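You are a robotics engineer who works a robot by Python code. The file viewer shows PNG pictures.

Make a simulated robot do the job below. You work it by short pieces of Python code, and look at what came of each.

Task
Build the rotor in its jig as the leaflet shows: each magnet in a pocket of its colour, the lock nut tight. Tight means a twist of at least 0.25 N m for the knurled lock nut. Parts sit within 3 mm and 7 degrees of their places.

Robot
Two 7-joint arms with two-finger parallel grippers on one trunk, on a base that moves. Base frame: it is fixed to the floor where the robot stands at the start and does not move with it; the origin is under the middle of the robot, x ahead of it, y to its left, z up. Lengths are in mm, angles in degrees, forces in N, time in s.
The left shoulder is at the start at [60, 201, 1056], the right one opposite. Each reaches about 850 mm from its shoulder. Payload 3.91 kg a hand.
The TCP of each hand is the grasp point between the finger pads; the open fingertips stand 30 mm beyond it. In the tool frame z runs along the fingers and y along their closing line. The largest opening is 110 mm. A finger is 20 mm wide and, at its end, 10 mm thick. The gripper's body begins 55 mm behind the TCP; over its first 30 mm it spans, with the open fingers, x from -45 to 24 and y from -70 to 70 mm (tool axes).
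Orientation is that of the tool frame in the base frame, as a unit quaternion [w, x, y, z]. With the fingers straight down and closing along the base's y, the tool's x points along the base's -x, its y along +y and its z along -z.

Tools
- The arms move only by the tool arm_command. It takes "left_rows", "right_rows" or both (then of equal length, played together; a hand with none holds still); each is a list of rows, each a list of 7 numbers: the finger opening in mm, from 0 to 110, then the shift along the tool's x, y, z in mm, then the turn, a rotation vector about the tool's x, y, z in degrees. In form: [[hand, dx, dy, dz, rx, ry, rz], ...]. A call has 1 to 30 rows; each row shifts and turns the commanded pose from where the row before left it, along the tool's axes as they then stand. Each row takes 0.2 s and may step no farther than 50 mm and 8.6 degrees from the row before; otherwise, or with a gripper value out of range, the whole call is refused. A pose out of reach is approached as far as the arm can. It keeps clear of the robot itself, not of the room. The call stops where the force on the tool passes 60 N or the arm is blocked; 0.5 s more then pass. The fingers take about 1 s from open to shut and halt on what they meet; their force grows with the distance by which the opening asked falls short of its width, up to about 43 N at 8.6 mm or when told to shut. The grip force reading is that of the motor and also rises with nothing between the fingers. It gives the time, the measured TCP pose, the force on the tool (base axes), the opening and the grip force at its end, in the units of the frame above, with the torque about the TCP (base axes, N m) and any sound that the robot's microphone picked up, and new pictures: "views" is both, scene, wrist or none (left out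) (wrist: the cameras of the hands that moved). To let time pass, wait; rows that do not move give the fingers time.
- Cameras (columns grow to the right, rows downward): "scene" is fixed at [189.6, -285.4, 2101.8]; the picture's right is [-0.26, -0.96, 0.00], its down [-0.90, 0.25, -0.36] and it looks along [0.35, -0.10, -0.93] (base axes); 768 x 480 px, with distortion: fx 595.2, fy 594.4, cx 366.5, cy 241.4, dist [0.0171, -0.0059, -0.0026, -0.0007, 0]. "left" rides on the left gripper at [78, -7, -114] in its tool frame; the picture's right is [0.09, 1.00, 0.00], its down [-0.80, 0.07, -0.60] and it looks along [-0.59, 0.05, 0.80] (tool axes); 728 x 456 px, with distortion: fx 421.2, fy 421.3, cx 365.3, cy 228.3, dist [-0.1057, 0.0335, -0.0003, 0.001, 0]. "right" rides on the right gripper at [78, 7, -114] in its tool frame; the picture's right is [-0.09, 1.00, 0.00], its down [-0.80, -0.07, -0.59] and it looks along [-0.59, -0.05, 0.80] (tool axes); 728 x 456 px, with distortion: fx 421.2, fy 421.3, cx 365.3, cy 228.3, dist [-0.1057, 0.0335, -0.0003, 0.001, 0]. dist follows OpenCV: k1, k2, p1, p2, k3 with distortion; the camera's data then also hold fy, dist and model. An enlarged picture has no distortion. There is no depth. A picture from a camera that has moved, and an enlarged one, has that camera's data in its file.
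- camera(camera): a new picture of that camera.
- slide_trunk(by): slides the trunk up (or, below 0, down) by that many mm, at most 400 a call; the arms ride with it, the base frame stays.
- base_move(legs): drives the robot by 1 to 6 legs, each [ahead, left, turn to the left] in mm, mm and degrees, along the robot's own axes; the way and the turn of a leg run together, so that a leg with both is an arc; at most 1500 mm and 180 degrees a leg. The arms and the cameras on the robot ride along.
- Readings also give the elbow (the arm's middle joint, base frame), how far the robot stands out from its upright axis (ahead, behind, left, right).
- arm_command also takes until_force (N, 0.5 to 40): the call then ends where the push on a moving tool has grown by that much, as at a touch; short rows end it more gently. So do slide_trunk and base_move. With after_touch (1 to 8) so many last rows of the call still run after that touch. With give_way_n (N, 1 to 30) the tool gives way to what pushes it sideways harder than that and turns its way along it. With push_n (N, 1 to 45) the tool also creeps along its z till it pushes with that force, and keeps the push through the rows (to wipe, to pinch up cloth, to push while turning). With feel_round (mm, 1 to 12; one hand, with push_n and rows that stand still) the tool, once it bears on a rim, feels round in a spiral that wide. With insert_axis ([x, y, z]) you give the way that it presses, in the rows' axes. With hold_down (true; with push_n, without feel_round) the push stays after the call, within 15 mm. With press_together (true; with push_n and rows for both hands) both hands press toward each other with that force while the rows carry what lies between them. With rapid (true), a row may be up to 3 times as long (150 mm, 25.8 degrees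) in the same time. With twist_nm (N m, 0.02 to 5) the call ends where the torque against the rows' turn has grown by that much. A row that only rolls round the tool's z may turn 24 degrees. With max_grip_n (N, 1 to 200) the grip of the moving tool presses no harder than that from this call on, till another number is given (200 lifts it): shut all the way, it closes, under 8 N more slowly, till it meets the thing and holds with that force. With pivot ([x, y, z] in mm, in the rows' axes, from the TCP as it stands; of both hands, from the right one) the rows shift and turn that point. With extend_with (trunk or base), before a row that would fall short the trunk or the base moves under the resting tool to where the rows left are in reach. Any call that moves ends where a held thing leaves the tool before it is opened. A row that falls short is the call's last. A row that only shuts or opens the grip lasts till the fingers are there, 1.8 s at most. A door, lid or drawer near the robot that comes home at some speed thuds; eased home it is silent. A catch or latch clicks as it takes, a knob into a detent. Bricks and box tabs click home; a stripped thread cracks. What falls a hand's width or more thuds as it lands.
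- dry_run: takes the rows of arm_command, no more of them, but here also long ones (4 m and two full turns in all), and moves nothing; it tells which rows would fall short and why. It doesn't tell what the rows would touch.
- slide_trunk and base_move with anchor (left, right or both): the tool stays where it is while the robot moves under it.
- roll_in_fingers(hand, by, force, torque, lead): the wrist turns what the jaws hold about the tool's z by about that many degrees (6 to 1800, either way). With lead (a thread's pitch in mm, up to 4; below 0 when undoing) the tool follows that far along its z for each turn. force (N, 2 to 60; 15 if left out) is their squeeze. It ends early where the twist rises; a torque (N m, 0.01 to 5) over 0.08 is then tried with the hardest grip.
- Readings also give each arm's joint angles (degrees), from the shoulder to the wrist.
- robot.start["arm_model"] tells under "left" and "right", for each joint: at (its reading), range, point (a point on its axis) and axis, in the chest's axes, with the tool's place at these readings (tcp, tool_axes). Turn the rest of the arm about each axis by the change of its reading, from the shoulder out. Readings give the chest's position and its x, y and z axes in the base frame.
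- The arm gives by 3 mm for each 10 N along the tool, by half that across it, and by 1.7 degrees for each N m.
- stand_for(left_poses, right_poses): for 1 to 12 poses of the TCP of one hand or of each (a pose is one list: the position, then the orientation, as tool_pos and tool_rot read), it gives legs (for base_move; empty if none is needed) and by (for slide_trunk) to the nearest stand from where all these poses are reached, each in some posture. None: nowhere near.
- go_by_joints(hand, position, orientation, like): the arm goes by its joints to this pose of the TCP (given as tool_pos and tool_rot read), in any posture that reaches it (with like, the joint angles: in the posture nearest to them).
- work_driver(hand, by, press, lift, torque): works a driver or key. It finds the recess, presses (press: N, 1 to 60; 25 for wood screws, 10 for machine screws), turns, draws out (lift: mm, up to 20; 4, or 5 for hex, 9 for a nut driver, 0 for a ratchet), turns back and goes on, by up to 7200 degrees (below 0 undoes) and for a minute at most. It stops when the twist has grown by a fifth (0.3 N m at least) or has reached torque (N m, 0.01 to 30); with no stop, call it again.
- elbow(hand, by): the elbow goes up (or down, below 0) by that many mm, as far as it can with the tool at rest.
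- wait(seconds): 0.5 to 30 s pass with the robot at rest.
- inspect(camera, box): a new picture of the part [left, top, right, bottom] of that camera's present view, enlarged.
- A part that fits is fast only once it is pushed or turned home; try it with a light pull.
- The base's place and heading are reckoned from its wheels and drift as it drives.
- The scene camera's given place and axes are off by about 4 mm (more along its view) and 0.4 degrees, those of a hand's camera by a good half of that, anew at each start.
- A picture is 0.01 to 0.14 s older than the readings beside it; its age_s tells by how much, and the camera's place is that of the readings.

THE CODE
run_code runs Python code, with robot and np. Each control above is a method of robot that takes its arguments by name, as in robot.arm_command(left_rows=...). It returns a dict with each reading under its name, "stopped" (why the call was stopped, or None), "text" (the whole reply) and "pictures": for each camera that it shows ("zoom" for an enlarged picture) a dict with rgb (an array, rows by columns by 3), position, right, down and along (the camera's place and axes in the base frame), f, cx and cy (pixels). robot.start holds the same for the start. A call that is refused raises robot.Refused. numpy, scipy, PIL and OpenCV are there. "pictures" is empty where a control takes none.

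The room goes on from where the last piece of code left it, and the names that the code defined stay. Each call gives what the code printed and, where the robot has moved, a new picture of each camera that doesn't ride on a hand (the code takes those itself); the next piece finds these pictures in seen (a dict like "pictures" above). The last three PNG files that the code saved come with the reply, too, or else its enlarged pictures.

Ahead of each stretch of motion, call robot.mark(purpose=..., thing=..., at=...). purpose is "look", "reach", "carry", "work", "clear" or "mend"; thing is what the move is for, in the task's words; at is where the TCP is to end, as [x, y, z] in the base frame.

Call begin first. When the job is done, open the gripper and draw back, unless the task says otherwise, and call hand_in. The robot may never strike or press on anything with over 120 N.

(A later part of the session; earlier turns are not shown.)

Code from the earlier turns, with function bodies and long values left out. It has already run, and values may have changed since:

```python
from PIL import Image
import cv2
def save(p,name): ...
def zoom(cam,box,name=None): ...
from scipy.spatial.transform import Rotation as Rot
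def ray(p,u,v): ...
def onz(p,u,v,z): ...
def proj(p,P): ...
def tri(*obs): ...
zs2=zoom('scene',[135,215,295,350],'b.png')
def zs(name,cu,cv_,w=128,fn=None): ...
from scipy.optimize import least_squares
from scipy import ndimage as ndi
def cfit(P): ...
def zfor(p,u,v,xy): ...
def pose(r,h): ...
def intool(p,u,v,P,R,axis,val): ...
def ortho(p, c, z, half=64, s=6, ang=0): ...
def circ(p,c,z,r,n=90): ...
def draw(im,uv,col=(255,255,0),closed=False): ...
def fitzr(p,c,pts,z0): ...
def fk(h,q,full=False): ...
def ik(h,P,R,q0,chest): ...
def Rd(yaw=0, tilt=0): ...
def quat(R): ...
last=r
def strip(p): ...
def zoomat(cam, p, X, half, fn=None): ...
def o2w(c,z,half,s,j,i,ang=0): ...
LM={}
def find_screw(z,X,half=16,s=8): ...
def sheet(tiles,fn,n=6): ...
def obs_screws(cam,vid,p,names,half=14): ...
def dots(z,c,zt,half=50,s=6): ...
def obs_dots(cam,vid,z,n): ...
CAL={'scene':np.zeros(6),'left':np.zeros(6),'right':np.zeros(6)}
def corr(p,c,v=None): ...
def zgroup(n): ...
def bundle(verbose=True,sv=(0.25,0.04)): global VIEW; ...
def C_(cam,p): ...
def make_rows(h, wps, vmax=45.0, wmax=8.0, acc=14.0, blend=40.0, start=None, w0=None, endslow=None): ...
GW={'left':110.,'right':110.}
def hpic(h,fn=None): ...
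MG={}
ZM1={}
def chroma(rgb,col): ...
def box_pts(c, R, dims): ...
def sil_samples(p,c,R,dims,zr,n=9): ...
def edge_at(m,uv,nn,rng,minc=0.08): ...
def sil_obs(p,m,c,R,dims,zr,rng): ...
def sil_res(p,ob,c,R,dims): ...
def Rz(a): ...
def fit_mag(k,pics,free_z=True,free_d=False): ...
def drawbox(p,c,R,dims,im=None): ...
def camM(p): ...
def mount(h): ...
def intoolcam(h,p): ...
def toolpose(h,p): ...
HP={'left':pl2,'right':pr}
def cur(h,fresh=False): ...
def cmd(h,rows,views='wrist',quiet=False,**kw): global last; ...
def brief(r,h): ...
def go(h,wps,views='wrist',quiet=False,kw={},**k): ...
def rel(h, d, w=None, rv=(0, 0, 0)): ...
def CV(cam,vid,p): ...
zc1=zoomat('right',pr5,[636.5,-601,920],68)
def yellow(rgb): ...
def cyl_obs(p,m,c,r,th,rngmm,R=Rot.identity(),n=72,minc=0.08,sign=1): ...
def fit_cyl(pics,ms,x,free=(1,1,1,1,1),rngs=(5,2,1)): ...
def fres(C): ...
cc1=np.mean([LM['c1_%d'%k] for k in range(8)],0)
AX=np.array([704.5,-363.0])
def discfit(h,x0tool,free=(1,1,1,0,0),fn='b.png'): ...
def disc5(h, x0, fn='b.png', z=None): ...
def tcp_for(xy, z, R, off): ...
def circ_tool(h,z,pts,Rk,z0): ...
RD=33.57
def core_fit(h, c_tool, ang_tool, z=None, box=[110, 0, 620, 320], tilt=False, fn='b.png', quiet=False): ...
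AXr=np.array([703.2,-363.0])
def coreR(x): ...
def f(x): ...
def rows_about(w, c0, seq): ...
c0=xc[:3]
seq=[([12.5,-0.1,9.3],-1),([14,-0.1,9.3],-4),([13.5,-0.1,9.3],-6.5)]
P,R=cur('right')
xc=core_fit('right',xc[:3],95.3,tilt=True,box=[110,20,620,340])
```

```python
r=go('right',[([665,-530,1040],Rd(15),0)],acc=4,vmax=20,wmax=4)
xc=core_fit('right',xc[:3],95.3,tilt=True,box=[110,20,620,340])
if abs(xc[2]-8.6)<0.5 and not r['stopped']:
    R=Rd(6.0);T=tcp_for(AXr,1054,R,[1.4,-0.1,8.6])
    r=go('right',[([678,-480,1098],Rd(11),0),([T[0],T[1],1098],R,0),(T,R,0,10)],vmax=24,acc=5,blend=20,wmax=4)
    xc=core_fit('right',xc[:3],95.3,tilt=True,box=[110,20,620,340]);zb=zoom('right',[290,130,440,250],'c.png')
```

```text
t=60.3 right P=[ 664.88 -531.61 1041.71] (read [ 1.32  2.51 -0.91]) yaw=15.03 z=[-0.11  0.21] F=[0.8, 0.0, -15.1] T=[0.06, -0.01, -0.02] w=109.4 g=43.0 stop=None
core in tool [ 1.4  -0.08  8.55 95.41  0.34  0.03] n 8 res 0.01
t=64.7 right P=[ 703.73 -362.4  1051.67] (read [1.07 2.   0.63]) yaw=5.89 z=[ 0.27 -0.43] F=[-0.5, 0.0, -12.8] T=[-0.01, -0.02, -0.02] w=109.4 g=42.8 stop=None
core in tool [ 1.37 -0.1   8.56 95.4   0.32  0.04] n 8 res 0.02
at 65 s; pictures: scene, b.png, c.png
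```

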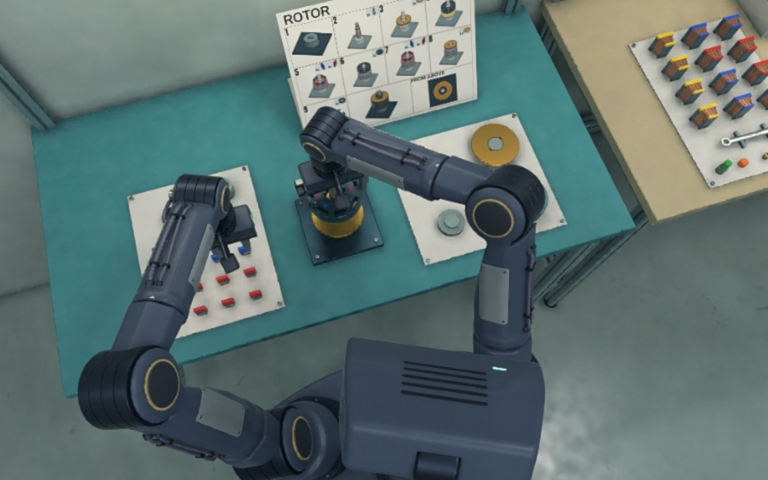

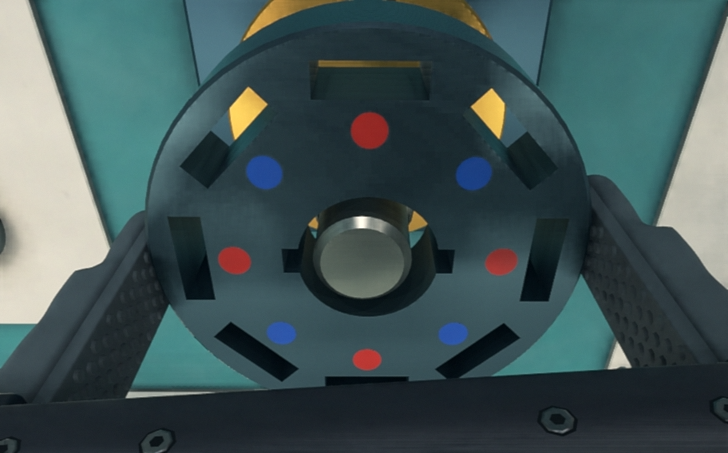

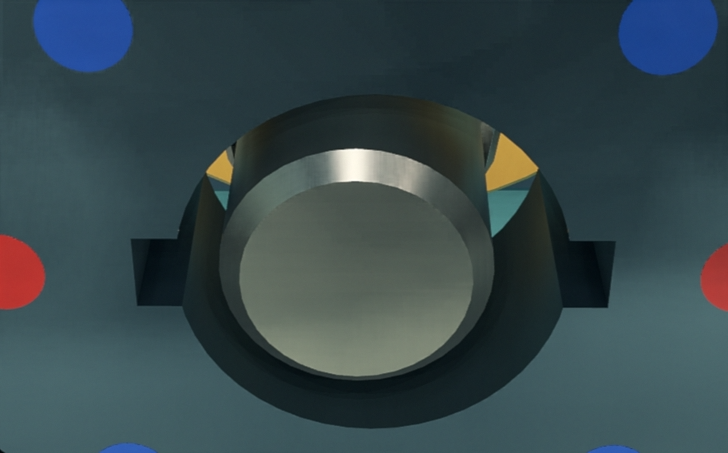

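```python
p=C_('right',intoolcam('right',zb))
pts=[(219.5,265),(245,200),(295,161),(357,149),(420,161),(470,200),(494,268),(470,335),(357,381),(243,333)]
for zz in (9,10,11,12):print(zz,cfit([onz(p,*a,zz) for a in pts]))
pts=[(239,277),(280,205),(357,182),(432,205),(473,279),(435,352),(357,376),(278,351)]
for zz in (7,8,9,10):print(zz,cfit([onz(p,*a,zz) for a in pts]))
```

```text
9 (array([ 1.31, -1.44]), np.float64(12.465435585211), np.float64(0.10505582882266493))
10 (array([ 0.66, -1.5 ]), np.float64(12.569220212457562), np.float64(0.10593050183027361))
11 (array([ 0.02, -1.57]), np.float64(12.673004839704127), np.float64(0.1068051748378765))
12 (array([-0.62, -1.64]), np.float64(12.776789466950694), np.float64(0.10767984784548544))
7 (array([ 1.37, -1.5 ]), np.float64(10.404541637685918), np.float64(0.046586261793402334))
8 (array([ 0.71, -1.57]), np.float64(10.4926345770609), np.float64(0.046980697308083096))
9 (array([ 0.06, -1.63]), np.float64(10.58072751643588), np.float64(0.04737513282276149))
10 (array([-0.59, -1.7 ]), np.float64(10.668820455810867), np.float64(0.04776956833744279))
at 65 s; pictures: none, as the robot has not moved
```

```python
P,R=cur('right');print(last['right_tool_rot'])
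rows=[[0,-0.2,-1.35,2,0,0,0]];rows[0][4:]=rel('right',[0,0,0],0,(0.35,0.2,0))[4:]
rows+=[[0,0,0,5,0,0,0]]*3+[[0,0,0,3,0,0,0]]*4+[[0,0,0,5,0,0,0]]*6
r=cmd('right',rows,until_force=8)
save(HP['right'],'a.png');pl11=hpic('left');zl11=zoom('left',[0,40,220,260],'b.png')
```

```text
[0.001, -0.052, 0.999, -0.003]
t=67.8 right P=[ 705.52 -363.11  992.49] (read [-0.12  0.71  1.01]) yaw=5.96 z=[-0.23  0.18] F=[-0.9, 0.9, -14.4] T=[-0.01, -0.03, 0.05] w=109.4 g=43.4 stop=None
at 68 s; pictures: scene, a.png, b.png
```

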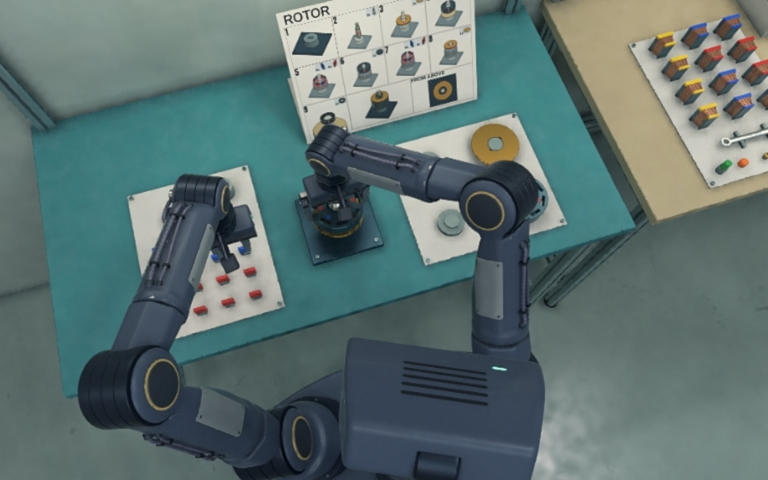

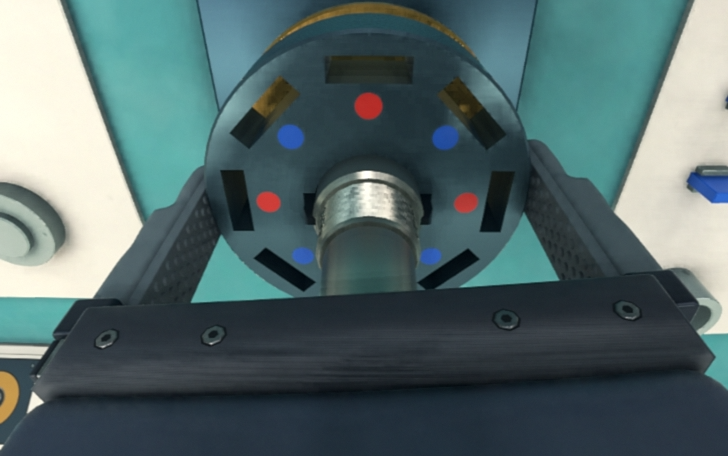

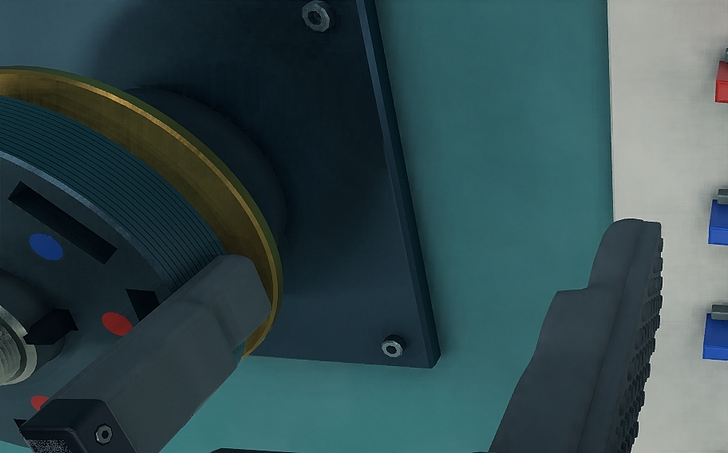

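```python
r=cmd('right',[[0,0,0,2,0,0,0],[0,0,0,0,0,0,0],[0,0,0,0,0,0,0]],max_grip_n=9)
x_=core_fit('right',[1.4,0,12],95.3,box=[110,20,620,340]) if r['right_wrist_force'][2]<-8 else core_fit('right',[1.4,0,25],95.3,box=[110,0,620,320])
```

```text
t=68.9 right P=[ 705.68 -363.29  992.89] (read [-0.28  0.69  1.01]) yaw=5.95 z=[-0.31  0.24] F=[-0.5, 0.0, -6.9] T=[0.05, -0.02, -0.03] w=109.5 g=9.3 stop=None
core in tool [ 1.57 -0.12 25.93 95.49  0.    0.  ] n 5 res 0.06
at 69 s; pictures: scene, b.png
```

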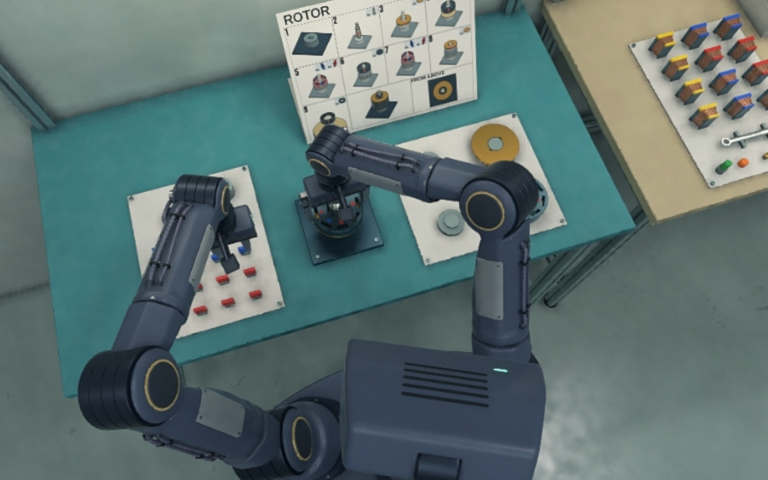

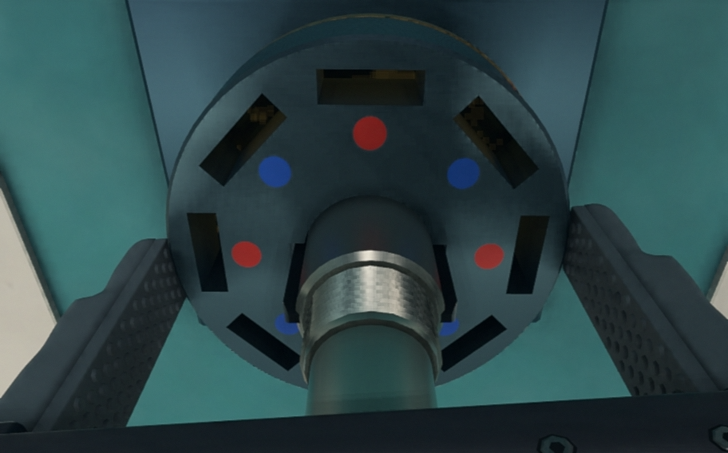

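```python
robot.mark(purpose='clear',thing='first core',at=[625,-615,1125])
P,R=cur('right')
rows=[[110,0,0,0,0,0,0]]+make_rows('right',[(P+[0,0,112],Rd(6),110),([625,-615,1125],Rd(6),110)],w0=110,blend=22)
r=cmd('right',rows,max_grip_n=200)
pr12=HP['right'];save(pr12,'a.png');pl12=hpic('left')
zs12=zoom('scene',[295,175,385,250],'b.png');zr12=zoomat('right',pr12,[705,-363,975],65,'c.png')
```

```text
t=73.3 right P=[ 623.07 -613.38 1121.67] (read [ 0.63 -0.02  0.63]) yaw=5.98 z=[ 0.2  -0.13] F=[0.6, 0.1, -0.3] T=[0.02, 0.03, 0.0] w=109.9 g=0.0 stop=None
at 73 s; pictures: scene, a.png, b.png, c.png
```

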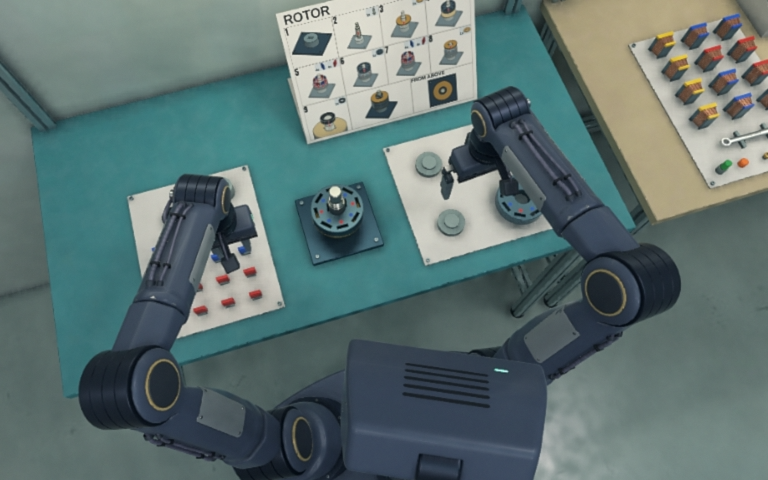

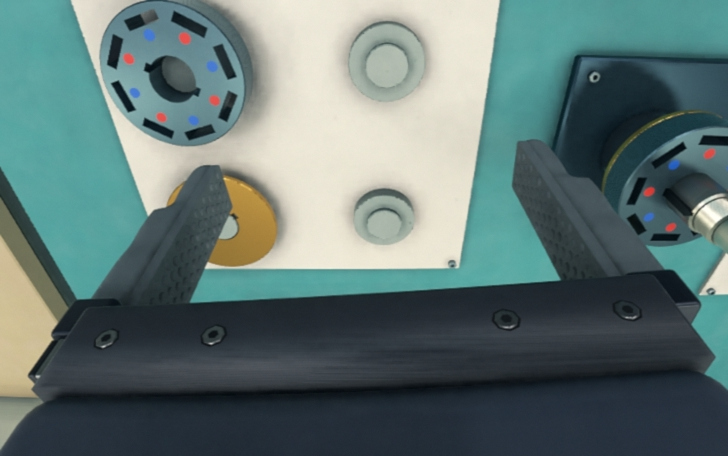

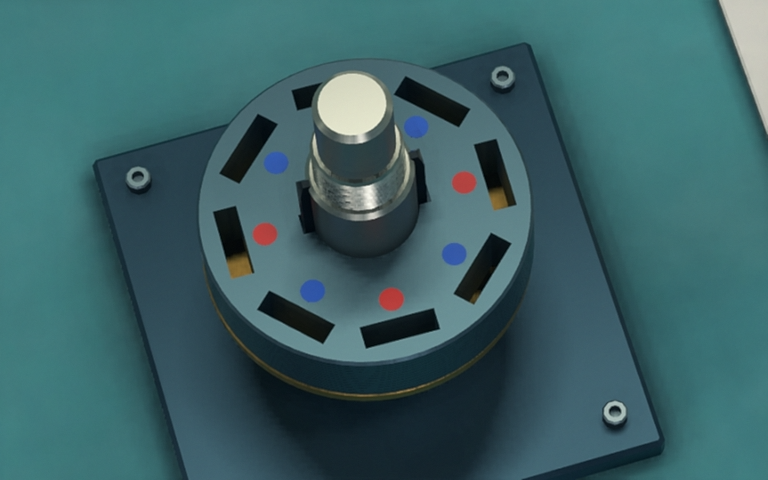

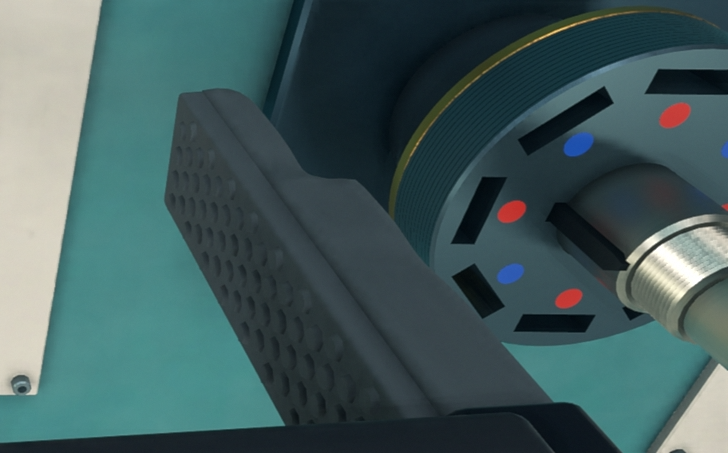

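```python
for k in range(8):LM['k1_%d'%k]=np.array([704.3+RD*np.cos(np.radians(0.6+45*k)),-363+RD*np.sin(np.radians(0.6+45*k)),966.])
t=obs_screws('right',12,pr12,['jNR','cFL']);t+=obs_screws('left',12,pl12,['jNL','jFL'])
zl12=zoom('left',[0,60,160,220],'a.png')
print(obs_dots('scene',0,zs12,'k1'),obs_dots('right',12,zr12,'k1'),obs_dots('left',12,zl12,'k1'))
bundle(False,sv=(0.6,0.08));print(CAL)
K=np.array([LM['k1_%d'%k] for k in range(1,8)]);c,R_,e=cfit(K);print(c,R_,e,K[0,2],(np.degrees(np.arctan2(K[:,1]-c[1],K[:,0]-c[0]))-45*np.arange(1,8))%360)
K1=np.r_[c,K[0,2]]
ZM2={k:zoomat('left',pl12,MG[k]-[0,0,10],22) for k in (11,10,7,3,9)}
for k in ZM2:
    x,e=fit_mag(k,[C_('scene',zs2),CV('left',1,ZM1[k]),CV('left',12,ZM2[k])],free_d=True);print(k,x,round(e,2))
Image.fromarray(drawbox(CV('left',12,ZM2[k]),x[:3],Rz(x[3]),np.r_[x[4:6],25])).save('b.png')
```

```text
7 5 3
{'scene': array([ 1.19, -0.64,  7.55, -0.17, -0.06,  0.25]), 'left': array([ 0.15,  0.39, -0.32,  0.01,  0.02,  0.06]), 'right': array([-0.29, -2.17,  2.03, -0.06, -0.2 , -0.11])}
[ 704.08 -363.01] 33.531570265677054 0.0030105180791811384 965.9099946566915 [0.32 0.35 0.33 0.32 0.31 0.2  0.21]
11 [ 640.39 -152.76  910.59    1.3     6.79   23.71] 0.15
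10 [638.12 -94.86 912.73   0.88   6.66  22.82] 0.23
7 [ 692.38 -151.42  910.64    1.32    6.76   23.73] 0.14
3 [ 744.3  -150.08  910.82    1.28    6.73   23.71] 0.13
9 [637.63 -36.87 910.77   2.08   6.3   23.76] 0.16
at 73 s; pictures: a.png, b.png
```

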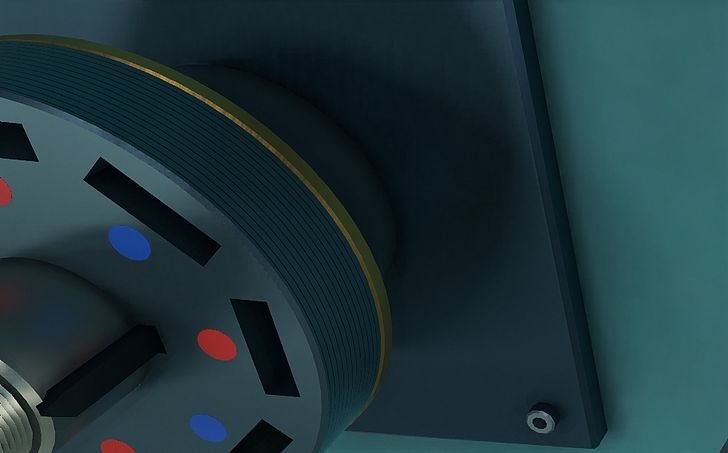

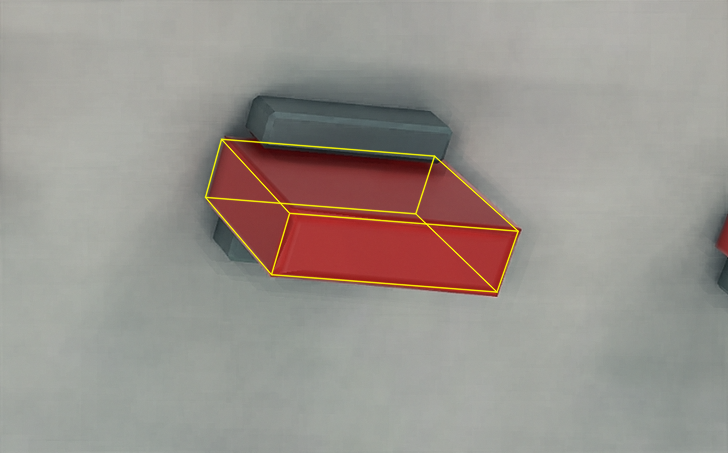

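```python
MD=np.array([6.76,23.72,25.5])
for k in range(16):
    rr,cc=divmod(k,4);MG[k]=np.array([744.3-52*rr-1.47*(3-cc),-150.1-1.33*rr+57.95*(3-cc),910.7])
RX=Rot.from_euler('x',180,degrees=True)
def magR(x):return Rot.from_rotvec(np.radians(x[3:6]))*RX
def mag_tool(col,x0,z=None,zr=(-99,1),fn='b.png',dims=None,sig=(5,5,5,0.5,0.5,0.5),hide=True,rngs=(3,1.2,0.6)):
    # pose of a magnet in the left tool frame (centre of its top face, small turns)
    if z is None:z=zoom('left',[305,95,425,195])
    p=C_('left',intoolcam('left',z));m=chroma(p['rgb'],col);x=np.array(x0,float);xi=x.copy();D=MD if dims is None else dims
    for g in rngs:
        ob=sil_obs(p,m,x[:3],magR(x),D,zr,g*p['f']/((x[:3]-p['position'])@p['along']))
        s=least_squares(lambda y:np.r_[sil_res(p,ob,y[:3],magR(y),D),(y-xi)/np.array(sig)*0.1],x,loss='cauchy',f_scale=0.1);x=s.x
    im=drawbox(p,x[:3],magR(x),D)
    for o in ob:cv2.circle(im,tuple(int(round(a)) for a in o[2]),2,(0,255,0),-1)
    if fn:Image.fromarray(im).save(fn)
    print('magnet in tool',x,'n',len(ob),'res',np.median(np.abs(s.fun[:-6])).round(3));return x
k=11
robot.mark(purpose='reach',thing='red magnet',at=[640,-153,932])
G=MG[k]+[0,0,21]
r=go('left',[(G+[0,0,30],Rd(1.35),36),(G,Rd(1.35),36,14)])
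xm=mag_tool('r',[0,0,21,0,0,0],zr=(-15,1))
```

```text
t=75.1 left P=[ 640.74 -150.78  931.19] (read [ 0.06 -0.62 -0.99]) yaw=1.52 z=[-0.02  0.12] F=[0.1, 0.5, -0.3] T=[0.01, -0.02, -0.02] w=36.5 g=0.0 stop=None
magnet in tool [ 0.5  -0.9  18.78  0.02  0.11  0.26] n 39 res 0.016
at 75 s; pictures: scene, b.png
```

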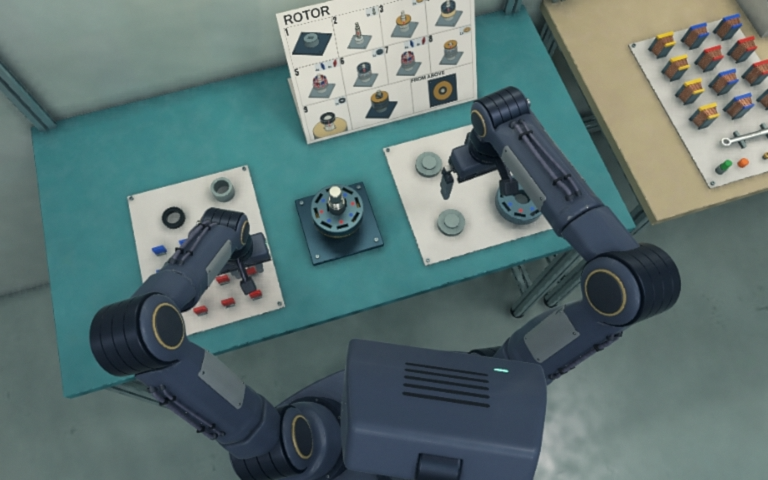

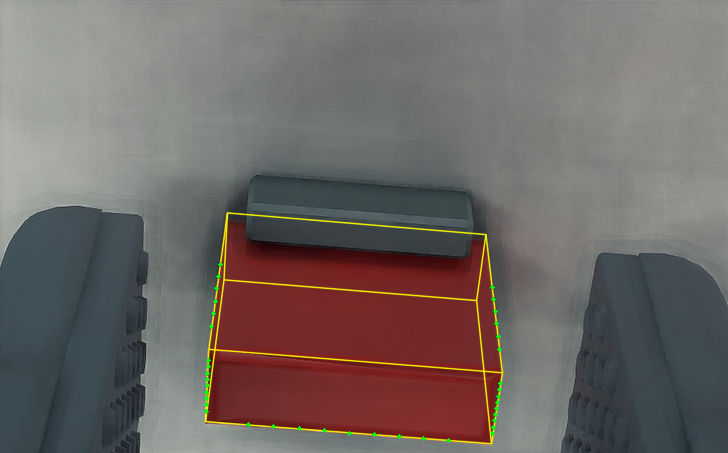

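```python
MD=np.array([6.98,23.93,25.5]);CH=0.6
def chbox(D,c=CH):
    V=[]
    for sx in(1,-1):
        for sy in(1,-1):
            for sz in(1,-1):
                for a in range(3):
                    v=np.array(D)/2-c;v[a]+=c;V.append(v*[sx,sy,sz]-[0,0,D[2]/2])
    return np.array(V)
def mag_tool(col,x0,z=None,zr=(-99,1),fn='b.png',dims=None,sig=(5,5,5,0.5,0.5,0.5),rngs=(3,1.2,0.6),quiet=False,valid=None):
    if z is None:z=zoom('left',[302,105,428,205])
    p=C_('left',intoolcam('left',z));m=chroma(p['rgb'],col);x=np.array(x0,float);xi=x.copy();V=chbox(MD if dims is None else dims)
    for g in rngs:
        uv=proj(p,x[:3]+magR(x).apply(V));hull=cv2.convexHull(uv.astype(np.float32),returnPoints=False).ravel();cen=uv.mean(0);ppm=p['f']/((x[:3]-p['position'])@p['along']);ob=[]
        for a,b in zip(hull,np.roll(hull,-1)):
            d=uv[b]-uv[a];Ln=np.linalg.norm(d)/ppm
            if np.linalg.norm(V[a]-V[b])<3 or Ln<2:continue
            nn=np.array([d[1],-d[0]])/np.linalg.norm(d);nn*=np.sign(nn@(uv[a]-cen))
            for t in np.linspace(0.1,0.9,max(int(Ln*0.8),3)):
                l=V[a]+t*(V[b]-V[a])
                if zr[0]<=l[2]<=zr[1] and (valid is None or valid(p,uv[a]+t*d)):
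                    e=edge_at(m,uv[a]+t*d,nn,g*ppm)
                    if e is not None:ob.append((l,nn,e))
        if len(ob)<6:print('magnet not found');return None
        s=least_squares(lambda y:np.r_[sil_res(p,ob,y[:3],magR(y),np.ones(3)),(y-xi)/np.array(sig)*0.1],x,loss='cauchy',f_scale=0.1);x=s.x
    im=p['rgb'].copy();uv=proj(p,x[:3]+magR(x).apply(V));draw(im,uv[cv2.convexHull(uv.astype(np.float32),returnPoints=False).ravel()],closed=True)
    for o in ob:cv2.circle(im,tuple(int(round(a)) for a in o[2]),2,(0,255,0),-1)
    if fn:Image.fromarray(im).save(fn)
    if not quiet:print('magnet in tool',x,'n',len(ob),'res',np.median(np.abs(s.fun[:-6])).round(3))
    return x
xm=mag_tool('r',[0,-1,20,0,0,0],zr=(-15,1),fn='a.png')
r=cmd('left',[[30,0,float(xm[1]),0,0,0,0],[19,0,0,0,0,0,0]])
xm=mag_tool('r',[xm[0],0,xm[2],0,0,0],zr=(-15,1))
```

```text
magnet in tool [ 0.19 -0.85 18.87 -0.08  0.13  0.26] n 35 res 0.026
t=76.2 left P=[ 641.43 -153.09  931.54] (read [-0.73 -0.21 -1.54]) yaw=1.56 z=[-0.13  0.1 ] F=[0.5, -0.3, 1.8] T=[0.0, -0.01, -0.02] w=23.0 g=20.8 stop=None
magnet in tool [-0.58  0.1  21.12 -0.09  0.07  0.14] n 35 res 0.02
at 76 s; pictures: scene, a.png, b.png
```

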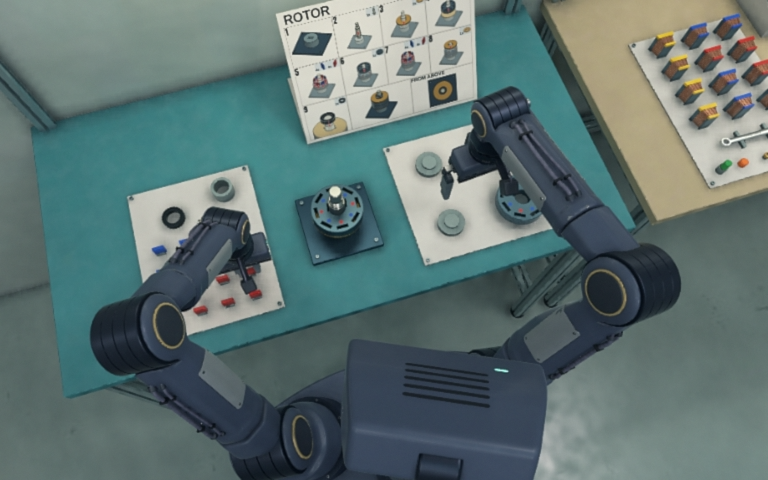

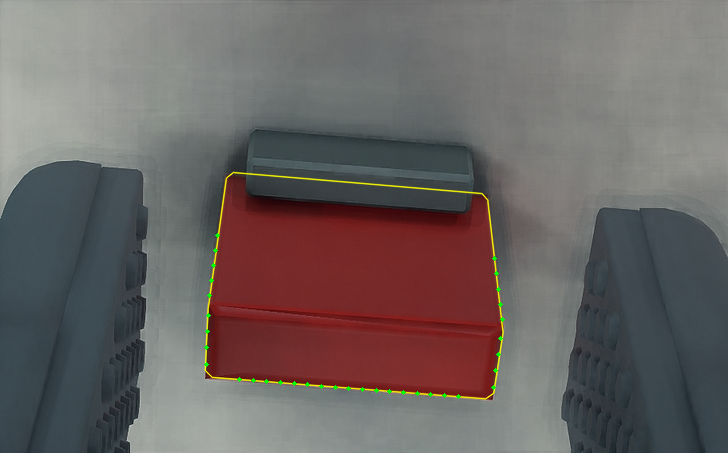

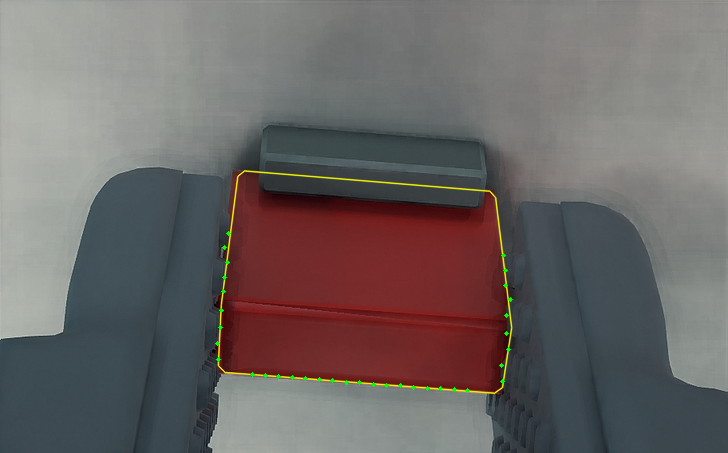

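```python
CH=0.02;MD=np.array([6.95,23.9,25.5]);RP=44.05
_chbox=chbox
def chbox(D,c=0.02):return _chbox(D,c)
def pol(K,a,r_,z):return np.array([K[0]+r_*np.cos(np.radians(a)),K[1]+r_*np.sin(np.radians(a)),z])
YAW={0:0,45:45,90:-90,135:-45,180:0,225:45,270:90,-45:-45}
def ring_path(K,far,phi,z0,z1):
    # points from the far place to the pocket at phi, round the shaft
    d=far[:2]-K[:2];th=np.degrees(np.arctan2(d[1],d[0]));s=np.sign(phi-th);Rv=74.;pts=[]
    a=th+s*np.degrees(np.arccos(Rv/np.linalg.norm(d)))
    if (phi-a)*s<5:pts.append(pol(K,phi+np.clip(th-phi,-35,35),78,z0))
    else:
        e=phi-s*22;n=max(int(np.ceil(abs(e-a)/35)),1) if (e-a)*s>8 else 0
        for t in (np.linspace(a,e,n+1) if n else [e]):pts.append(pol(K,t,Rv,z0))
    return pts
def with_yaw(P0,pts,y0,y1,w,i0=0,i1=None):
    L=np.cumsum(np.linalg.norm(np.diff(np.vstack([P0]+[p[0] for p in pts]),axis=0),axis=1));i1=len(pts)-1 if i1 is None else i1
    out=[]
    for p,l in zip(pts,L):
        t=np.clip((l-L[i0])/(L[i1]-L[i0]),0,1);out.append((p[0],Rd(y0+t*(y1-y0)),w,*p[1:]))
    return out
def clearance(h,rows,ktop,held,start=None):
    P,R=start or cur(h);worst=[99,99];w0=GW[h]
    for row in rows:
        for t in (0.25,0.5,0.75,1):
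            P2=P+R.apply(row[1:4])*t;R2=R*Rot.from_rotvec(np.radians(row[4:])*t);w=max(row[0],24 if held else 0)/2
            pts=[[x,s*y,z] for x in(-10,0,10) for s in(1,-1) for y,z in((w,30),(w+10,30),(w+10,0),(w+15,-2),(w+15,-30),(w+15,-55),(w,0),(w,-30))]
            pts+=[[x,y,-55] for x in(-45,-30,-15,0,24) for y in np.linspace(-70,70,11)]
            if held:pts+=[[x,y,47] for x in(-4,4) for y in(-12,0,12)]
            W=P2+R2.apply(pts);rr=np.linalg.norm(W[:,:2]-AX,axis=1);z=W[:,2]
            dc=lambda R_,zt:np.hypot(np.maximum(rr-R_,0),np.maximum(z-zt,0)).min()
            worst[0]=min(worst[0],dc(21,997),dc(15.5,1015),dc(12.5,1043));worst[1]=min(worst[1],dc(55,ktop))
        P,R=P2,R2
    return np.round(worst,1)
def carry_rows(K,ka,phi,xm,w=19):
    P,R=cur('left');y1=YAW[phi]+ka;R1=Rd(y1);zh=K[2]+4.5+MD[2]+xm[2]
    T=tcp_for(pol(K,phi+ka,RP,0),zh,R1,[xm[0],0,0])
    pts=[(P+[0,0,38],30)]+[(q,) for q in ring_path(K,P,phi,zh+16,0)]+[(T+[0,0,11],30),(T,12)]
    return make_rows('left',with_yaw(P,pts,1.35,y1,w,0,len(pts)-2),blend=30),T
xm=np.array([0,0,20.2,0,0,0])
for phi in YAW:
    rows,T=carry_rows(K1,0.3,phi,xm);print(phi,len(rows),clearance('left',rows,K1[2],True),np.abs(np.array(rows)[:,4:]).max().round(1),np.linalg.norm(np.array(rows)[:,1:4],axis=1).max().round(1))
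```

```text
0 11 [14.7  3.2] 0.2 41.9
45 10 [14.7  3.2] 7.9 38.7
90 17 [15.   3.2] 7.7 21.0
135 11 [15.3  3.2] 7.4 32.1
180 10 [15.5  3.2] 0.2 42.1
225 11 [15.3  3.2] 6.7 43.4
270 16 [15.   3.2] 7.7 29.9
-45 12 [14.7  3.2] 6.0 43.1
at 76 s; pictures: none, as the robot has not moved
```

```python
def hover_measure(K,ka,phi,col,xm0,fn='b.png',magfit=True):
    P,R=cur('left');ct=R.inv().apply(K-P);v=R.inv().apply([np.cos(np.radians(ka)),np.sin(np.radians(ka)),0]);at=np.degrees(np.arctan2(v[1],v[0]))
    pp=C_('left',intoolcam('left',HP['left']));a=np.radians(at+45*np.arange(8));uv=proj(pp,ct+RD*np.c_[np.cos(a),np.sin(a),0*a])
    box=[max(uv[:,0].min()-25,0),max(uv[:,1].min()-22,0),min(uv[:,0].max()+25,728),min(uv[:,1].max()+22,456)]
    xc=core_fit('left',ct,at,box=[float(b) for b in box],fn='a.png')
    z=zoom('left',[302,95,428,200])
    xm=mag_tool(col,xm0,z=z,fn=None,valid=below_tips,sig=(3,1,3,0.3,0.5,0.5)) if magfit else xm0
    # the pocket in the tool frame
    ap=xc[3]-phi;pc=xc[:3]+RP*np.array([np.cos(np.radians(ap)),np.sin(np.radians(ap)),0]);dyaw=(ap+90)%180-90
    mb=xm[:3]+magR(xm).apply([0,0,-MD[2]])
    p=C_('left',intoolcam('left',z));im=z['rgb'].copy()
    draw(im,proj(p,pc+Rz(dyaw).apply([[3.92,12.4,0],[3.92,-12.4,0],[-3.92,-12.4,0],[-3.92,12.4,0]])),(0,255,255),True);drawbox(p,xm[:3],magR(xm),MD,im);Image.fromarray(im).save(fn)
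    print('pocket',pc,'yaw %.2f'%dyaw,'magnet bottom',mb,'offset',pc-mb,'dyaw %.2f'%(dyaw-xm[5]))
    return pc,dyaw,xm,mb
def below_tips(p,uv):
    # silhouette points that the fingers don't cover
    X=onz(p,*uv,30.);return abs(X[1])<9 or X[0]>11 or True
robot.mark(purpose='carry',thing='red magnet',at=[660,-363,997])
rows,T=carry_rows(K1,0.3,180,xm);r=cmd('left',rows)
pc,dyaw,xm,mb=hover_measure(K1,0.3,180,'r',xm)
```

```text
t=79.2 left P=[ 657.96 -362.37 1017.36] (read [-1.36 -0.13  0.64]) yaw=0.05 z=[-0.17 -0.07] F=[-0.4, 0.0, -0.4] T=[0.02, 0.0, -0.03] w=23.0 g=21.2 stop=None
Traceback (most recent call last):
  File "code73", line 21, in <module>
    pc,dyaw,xm,mb=hover_measure(K1,0.3,180,'r',xm)
                  ~~~~~~~~~~~~~^^^^^^^^^^^^^^^^^^^
  File "code73", line 6, in hover_measure
    xc=core_fit('left',ct,at,box=[float(b) for b in box],fn='a.png')
  File "code51", line 15, in core_fit
    s=least_squares(f,np.r_[c,ang_tool,0,0],loss='cauchy',f_scale=0.1)
  File "code51", line 14, in f
    return np.r_[((proj(p,x[:3]+Rot.from_rotvec(np.radians([x[4],x[5],0])).apply(L))-uv)*sc_).ravel(),x[4:]*(0.001 if tilt else 10)]
                   ~~~~~~~~~~~~~~~~~~~~~~~~~~~~~~~~~~~~~~~~~~~~~~~~~~~~~~~~~~~~~~~~~^~~
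ValueError: operands could not be broadcast together with shapes (0,2) (0,)
at 79 s; pictures: scene, a.png
```

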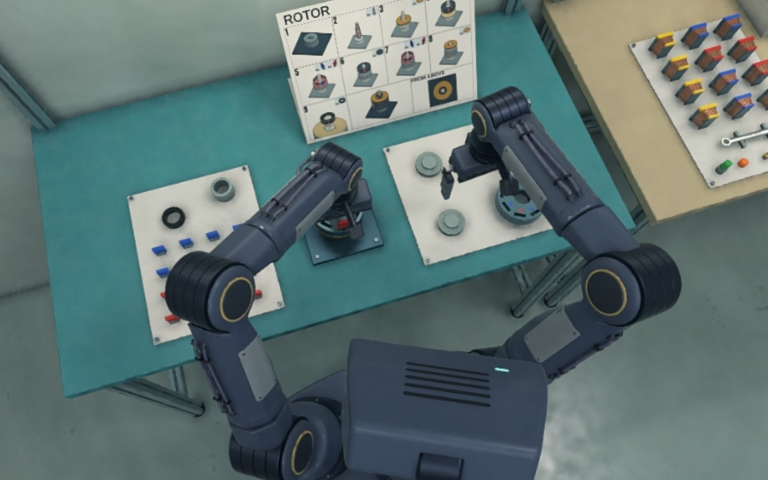

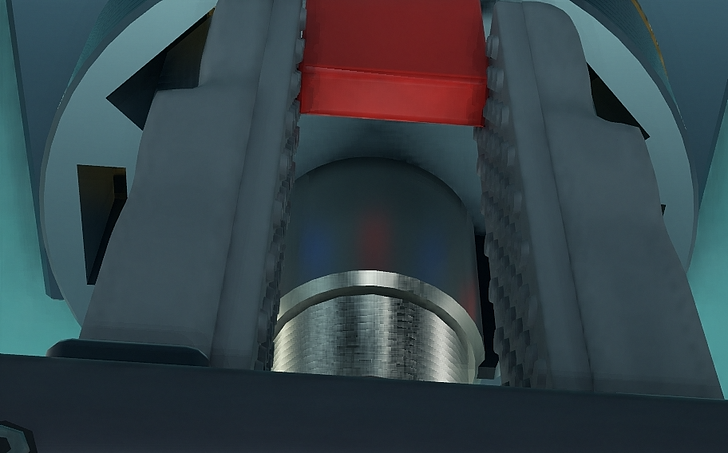

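```python
zA=zoom('left',[230,90,500,260],'a.png');zB=zoom('left',[302,95,428,200],'b.png');save(HP['left'],'c.png')
```

```text
at 79 s; pictures: a.png, b.png, c.png
```

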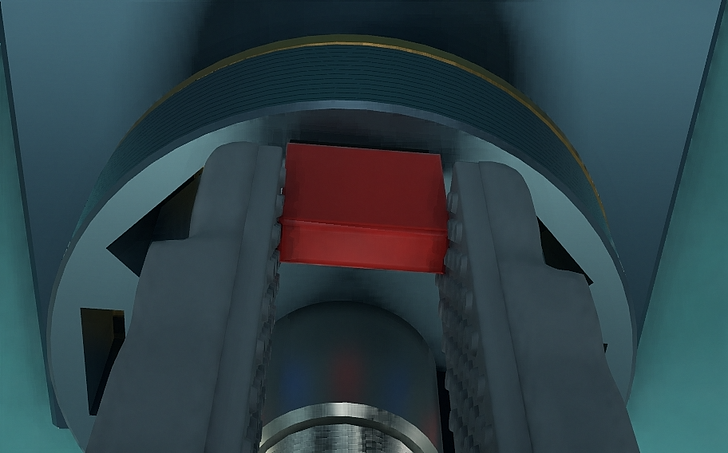

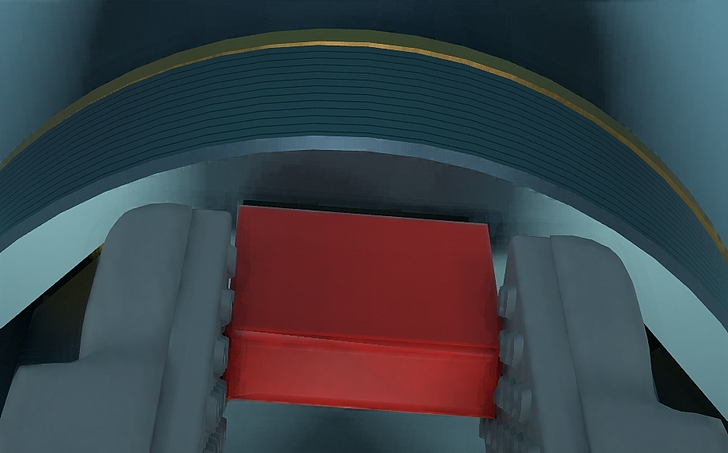

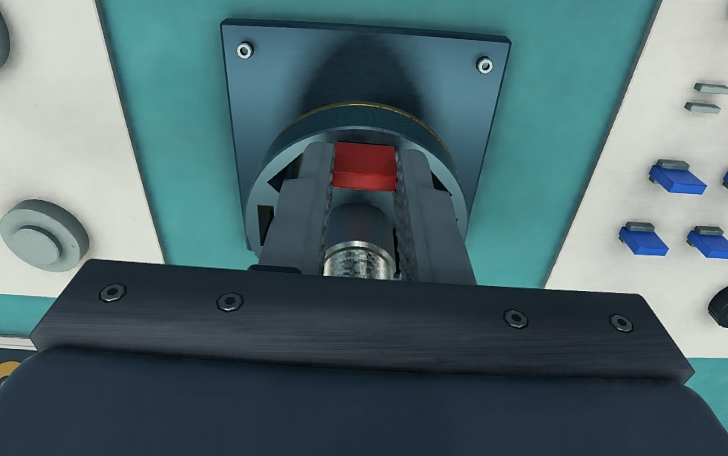

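```python
PK=np.array([44.05,7.8,24.8])
def pocket_samples(ks=range(8)):
    out=[]
    for k in ks:
        for ax,sg in((0,1),(0,-1),(1,1),(1,-1)):
            for t in (np.linspace(-0.42,0.42,12) if ax==0 else np.linspace(-0.3,0.3,4)):
                l=np.zeros(2);l[ax]=0.5*sg;l[1-ax]=t;n=np.zeros(2);n[ax]=sg;out.append((k,l,n))
    return out
def pk_pts(x,ks,L,PKv,hand):
    # hand=1: world (z up); hand=-1: tool frame (angles run the other way)
    a=np.radians(x[3]+hand*45*ks);rr=PKv[0]+L[:,0]*PKv[1];tt=L[:,1]*PKv[2]
    return x[:3]+Rot.from_rotvec(np.radians([x[4],x[5],0])).apply(np.c_[rr*np.cos(a)-tt*np.sin(a),rr*np.sin(a)+tt*np.cos(a),0*a])
def lum(rgb):return np.log(ndi.gaussian_filter(rgb.astype(np.float32)[...,1:].mean(2),0.7)+5)
def pk_obs(p,m,mask,x,PKv,hand,rng,ks=range(8),minc=0.25):
    sm=pocket_samples(ks);ks=np.array([s[0] for s in sm]);L=np.array([s[1] for s in sm]);N=np.array([s[2] for s in sm])
    uv=proj(p,pk_pts(x,ks,L,PKv,hand));uo=proj(p,pk_pts(x,ks,L+N*[1/PKv[1],1/PKv[2]],PKv,hand));ut=proj(p,pk_pts(x,ks,L+N[:,::-1]*0.05,PKv,hand));ob=[];H,W=m.shape
    for i in range(len(sm)):
        tg=ut[i]-uv[i];nn=np.array([tg[1],-tg[0]])/np.linalg.norm(tg);ppm=nn@(uo[i]-uv[i]);nn*=np.sign(ppm);g=max(rng*abs(ppm),3)
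        q=np.round(uv[i]+np.array([-g,0,g])[:,None]*nn).astype(int)
        if q.min()<2 or q[:,0].max()>W-3 or q[:,1].max()>H-3 or (mask is not None and mask[q[:,1],q[:,0]].any()):continue
        e=edge_at(m,uv[i],-nn,g,minc)
        if e is not None:ob.append((ks[i],L[i],nn/abs(ppm),e))
    return [np.array([o[j] for o in ob]) for j in range(4)] if ob else None
def pk_res(p,ob,x,PKv,hand):return ((proj(p,pk_pts(x,ob[0],ob[1],PKv,hand))-ob[3])*ob[2]).sum(1)
for p,c,a in [(CV('right',5,zc1),cc1,-68.3),(C_('scene',zs12),K1,0.3),(CV('left',12,zl12),K1,0.3)]:
    x=np.r_[c,a,0,0];v=PK.copy();m=lum(p['rgb'])
    for g in (1.5,0.7):
        ob=pk_obs(p,m,None,x,v,1,g)
        s=least_squares(lambda y:pk_res(p,ob,np.r_[y[:2],x[2],y[2],0,0],y[3:],1),np.r_[x[:2],x[3],v],loss='cauchy',f_scale=0.1);x[:2]=s.x[:2];x[3]=s.x[2];v=s.x[3:]
    print(x[:3]-c,x[3],v,len(ob[0]),np.median(np.abs(s.fun)))
```

```text
[-0.5   0.31  0.  ] -68.52899802900478 [44.06  7.38 24.39] 256 0.029626388652174263
[-0.02  0.01  0.  ] 0.3100309446582291 [44.03  7.3  24.33] 235 0.024074925466066145
[0.01 0.   0.  ] 0.312010790880603 [44.04  7.62 24.66] 85 0.016993214807898806
at 79 s; pictures: none, as the robot has not moved
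```

```python
def lum(rgb):return ndi.gaussian_filter(rgb.astype(np.float32)[...,1:].mean(2),0.7)
_pk_obs=pk_obs
def occl(p,w,xm,ct,ktop):
    H,W=p['rgb'].shape[:2];M=np.zeros((H,W),np.uint8)
    def hull(V):cv2.fillConvexPoly(M,cv2.convexHull(np.clip(proj(p,V),-5000,5000).astype(np.int32)),1)
    for s in(1,-1):
        hull([[x,s*y,z] for x in(-10.5,10.5) for y in(w/2,w/2+11) for z in(30.5,-5)]);hull([[x,s*y,z] for x in(-10.5,10.5) for y in(w/2,w/2+16) for z in(1,-55)])
    hull([[x,y,-55] for x in(-30,25) for y in(-75,75)])
    if xm is not None:hull(box_pts(xm[:3],magR(xm),MD+[0.3,0.3,0.2]))
    t=np.linspace(0,2*np.pi,24)
    for R_,zt in((18,997),(16,1015),(13,1044)):
        hull(np.vstack([np.c_[ct[0]+R_*np.cos(t),ct[1]+R_*np.sin(t),np.full(24,ct[2]-dz)] for dz in(0,zt-ktop)]))
    return M>0
def core_edges(z,x0,w,xm,ktop,ks=range(8),rngs=(2.5,1.2,0.6),zsig=1.0,fn='a.png'):
    p=C_('left',intoolcam('left',z));m=lum(p['rgb']);x=np.array(x0,float);xi=x.copy();sig=np.array([3,3,zsig,0.3,0.12,0.12])
    for g in rngs:
        mask=occl(p,w,xm,x[:3],ktop);ob=pk_obs(p,m,mask,x,PK,-1,g,ks,minc=10)
        s=least_squares(lambda y:np.r_[pk_res(p,ob,y,PK,-1),(y-xi)/sig*0.2],x,loss='cauchy',f_scale=0.15 if g<1 else 0.5);x=s.x
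    J=s.jac;sd=np.sqrt(np.diag(np.linalg.inv(J.T@J)))*0.2
    im=p['rgb'].copy();im[mask]=im[mask]//2+30
    for k in range(8):draw(im,proj(p,pk_pts(x,np.full(4,k),np.array([[.5,.5],[.5,-.5],[-.5,-.5],[-.5,.5]]),PK,-1)),(0,255,255),True)
    for e in ob[3]:cv2.circle(im,tuple(int(round(a)) for a in e),2,(255,0,255),-1)
    if fn:Image.fromarray(im).save(fn)
    print('core in tool',x,'prior diff',(x-xi)[:4],'sd',sd[:4],'n',len(ob[0]),'res',np.median(np.abs(s.fun[:-6])).round(3));return x
def core_prior(K,ka):
    P,R=cur('left');ct=R.inv().apply(K-P);v=R.inv().apply([np.cos(np.radians(ka)),np.sin(np.radians(ka)),0]);up=R.inv().apply([0,0,-1])
    return np.r_[ct,np.degrees(np.arctan2(v[1],v[0])),-np.degrees(up[1]),np.degrees(up[0])]
def below_tips(p,uv):
    X=onz(p,*uv,31.);Y=onz(p,*uv,20.);return X[0]>7 or abs(Y[1])<9
xm=mag_tool('r',[0,0,20.2,0,0,0],z=zB,fn='c.png',valid=below_tips,sig=(3,1,3,0.3,0.5,0.5))
x0=core_prior(K1,0.3);print(x0)
xc=core_edges(zA,x0,23.5,xm,K1[2])
def compare(xc,xm,phi,z,fn='b.png'):
    k=(phi//45)%8;pc=pk_pts(xc,np.array([k]),np.zeros((1,2)),PK,-1)[0];dyaw=(xc[3]-phi+90)%180-90
    mb=xm[:3]+magR(xm).apply([0,0,-MD[2]]);p=C_('left',intoolcam('left',z));im=z['rgb'].copy()
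    draw(im,proj(p,pk_pts(xc,np.full(4,k),np.array([[.5,.5],[.5,-.5],[-.5,-.5],[-.5,.5]]),PK,-1)),(0,255,255),True);drawbox(p,xm[:3],magR(xm),MD,im)
    if fn:Image.fromarray(im).save(fn)
    print('pocket',pc,'magnet bottom',mb,'offset',pc-mb,'dyaw %.2f'%(dyaw-xm[5]));return pc-mb,dyaw-xm[5]
off,dy=compare(xc,xm,180,zB)
```

```text
magnet in tool [ 1.15 -0.23 18.83  0.01 -2.11 -0.11] n 36 res 0.013
[-46.27  -0.62  51.32 179.75  -0.07  -0.17]
core in tool [-46.58  -0.1   50.88 179.79  -0.07  -0.16] prior diff [-0.31  0.51 -0.44  0.04] sd [0.18 0.07 0.4  0.15] n 30 res 0.011
pocket [-2.53 -0.26 51.01] magnet bottom [ 0.21 -0.23 44.32] offset [-2.74 -0.03  6.69] dyaw -0.09
at 79 s; pictures: c.png, a.png, b.png
```

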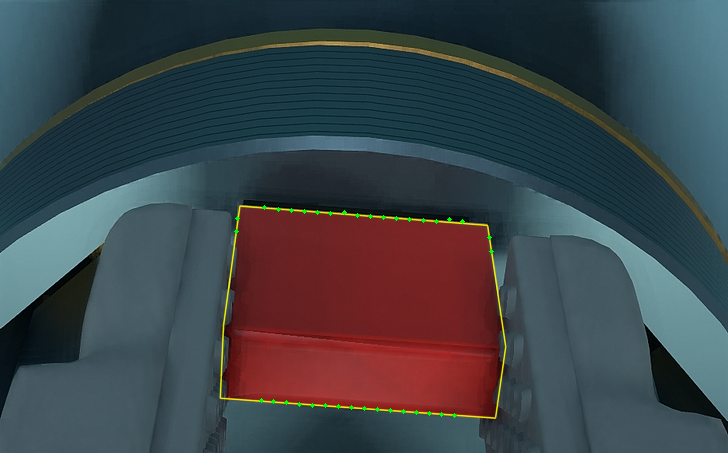

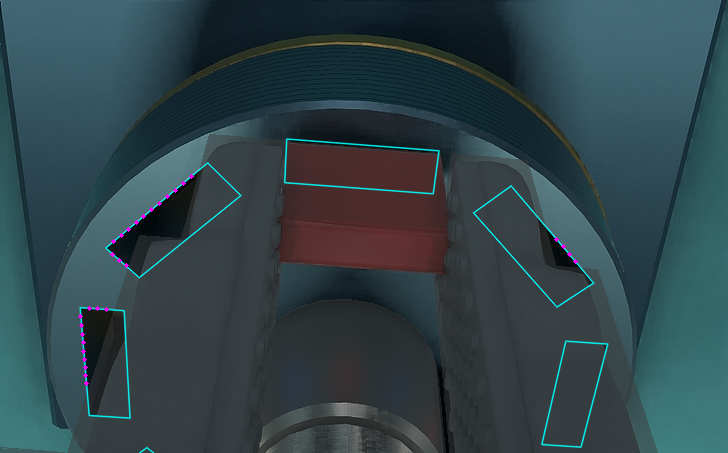

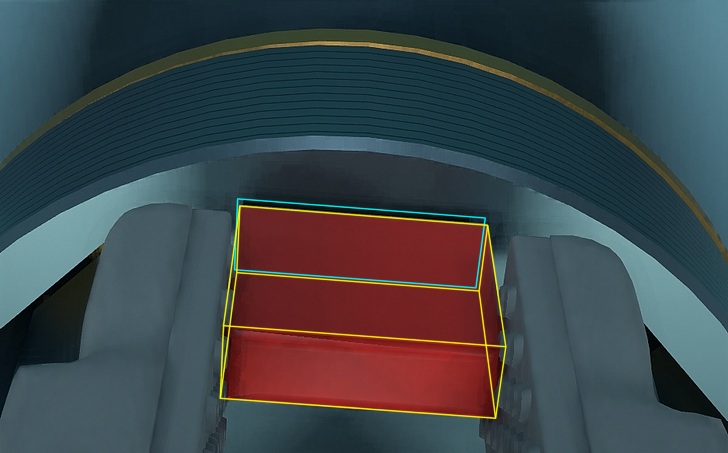

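```python
p=C_('left',intoolcam('left',zB))
def onx(p,u,v,x):
    o,d=ray(p,u,v);return o+d*(x-o[0])/d[0]
for zb_ in (44,44.5,45,45.5,46):
    A=onz(p,239.5,206,zb_);B=onz(p,488.3,225,zb_);xf=(A[0]+B[0])/2;tn=onx(p,365,340.5,xf);tf=onz(p,360,407.5,tn[2])
    print(zb_,'width %.2f front x %.2f top z %.2f height %.2f thick %.2f centre x %.2f'%(np.linalg.norm(A-B),xf,tn[2],zb_-tn[2],xf-tf[0],(xf+tf[0])/2))
pr13=hpic('right');zr13=zoomat('right',pr13,[660,-363,978],25,'a.png');zs13=zoom('scene',[320,205,368,240],'b.png')
t=obs_screws('left',13,HP['left'],['jNL','jNR']);bundle(False,sv=(0.6,0.08));print(VIEW[('left',13)])
```

```text
44 width 23.93 front x 3.86 top z 19.51 height 24.49 thick 6.63 centre x 0.55
44.5 width 24.01 front x 3.63 top z 19.94 height 24.56 thick 6.65 centre x 0.31
45 width 24.08 front x 3.40 top z 20.36 height 24.64 thick 6.67 centre x 0.06
45.5 width 24.16 front x 3.16 top z 20.78 height 24.72 thick 6.69 centre x -0.18
46 width 24.23 front x 2.93 top z 21.20 height 24.80 thick 6.71 centre x -0.43
[-0.31 -0.56  0.56  0.02 -0.02 -0.02]
at 79 s; pictures: a.png, b.png
```

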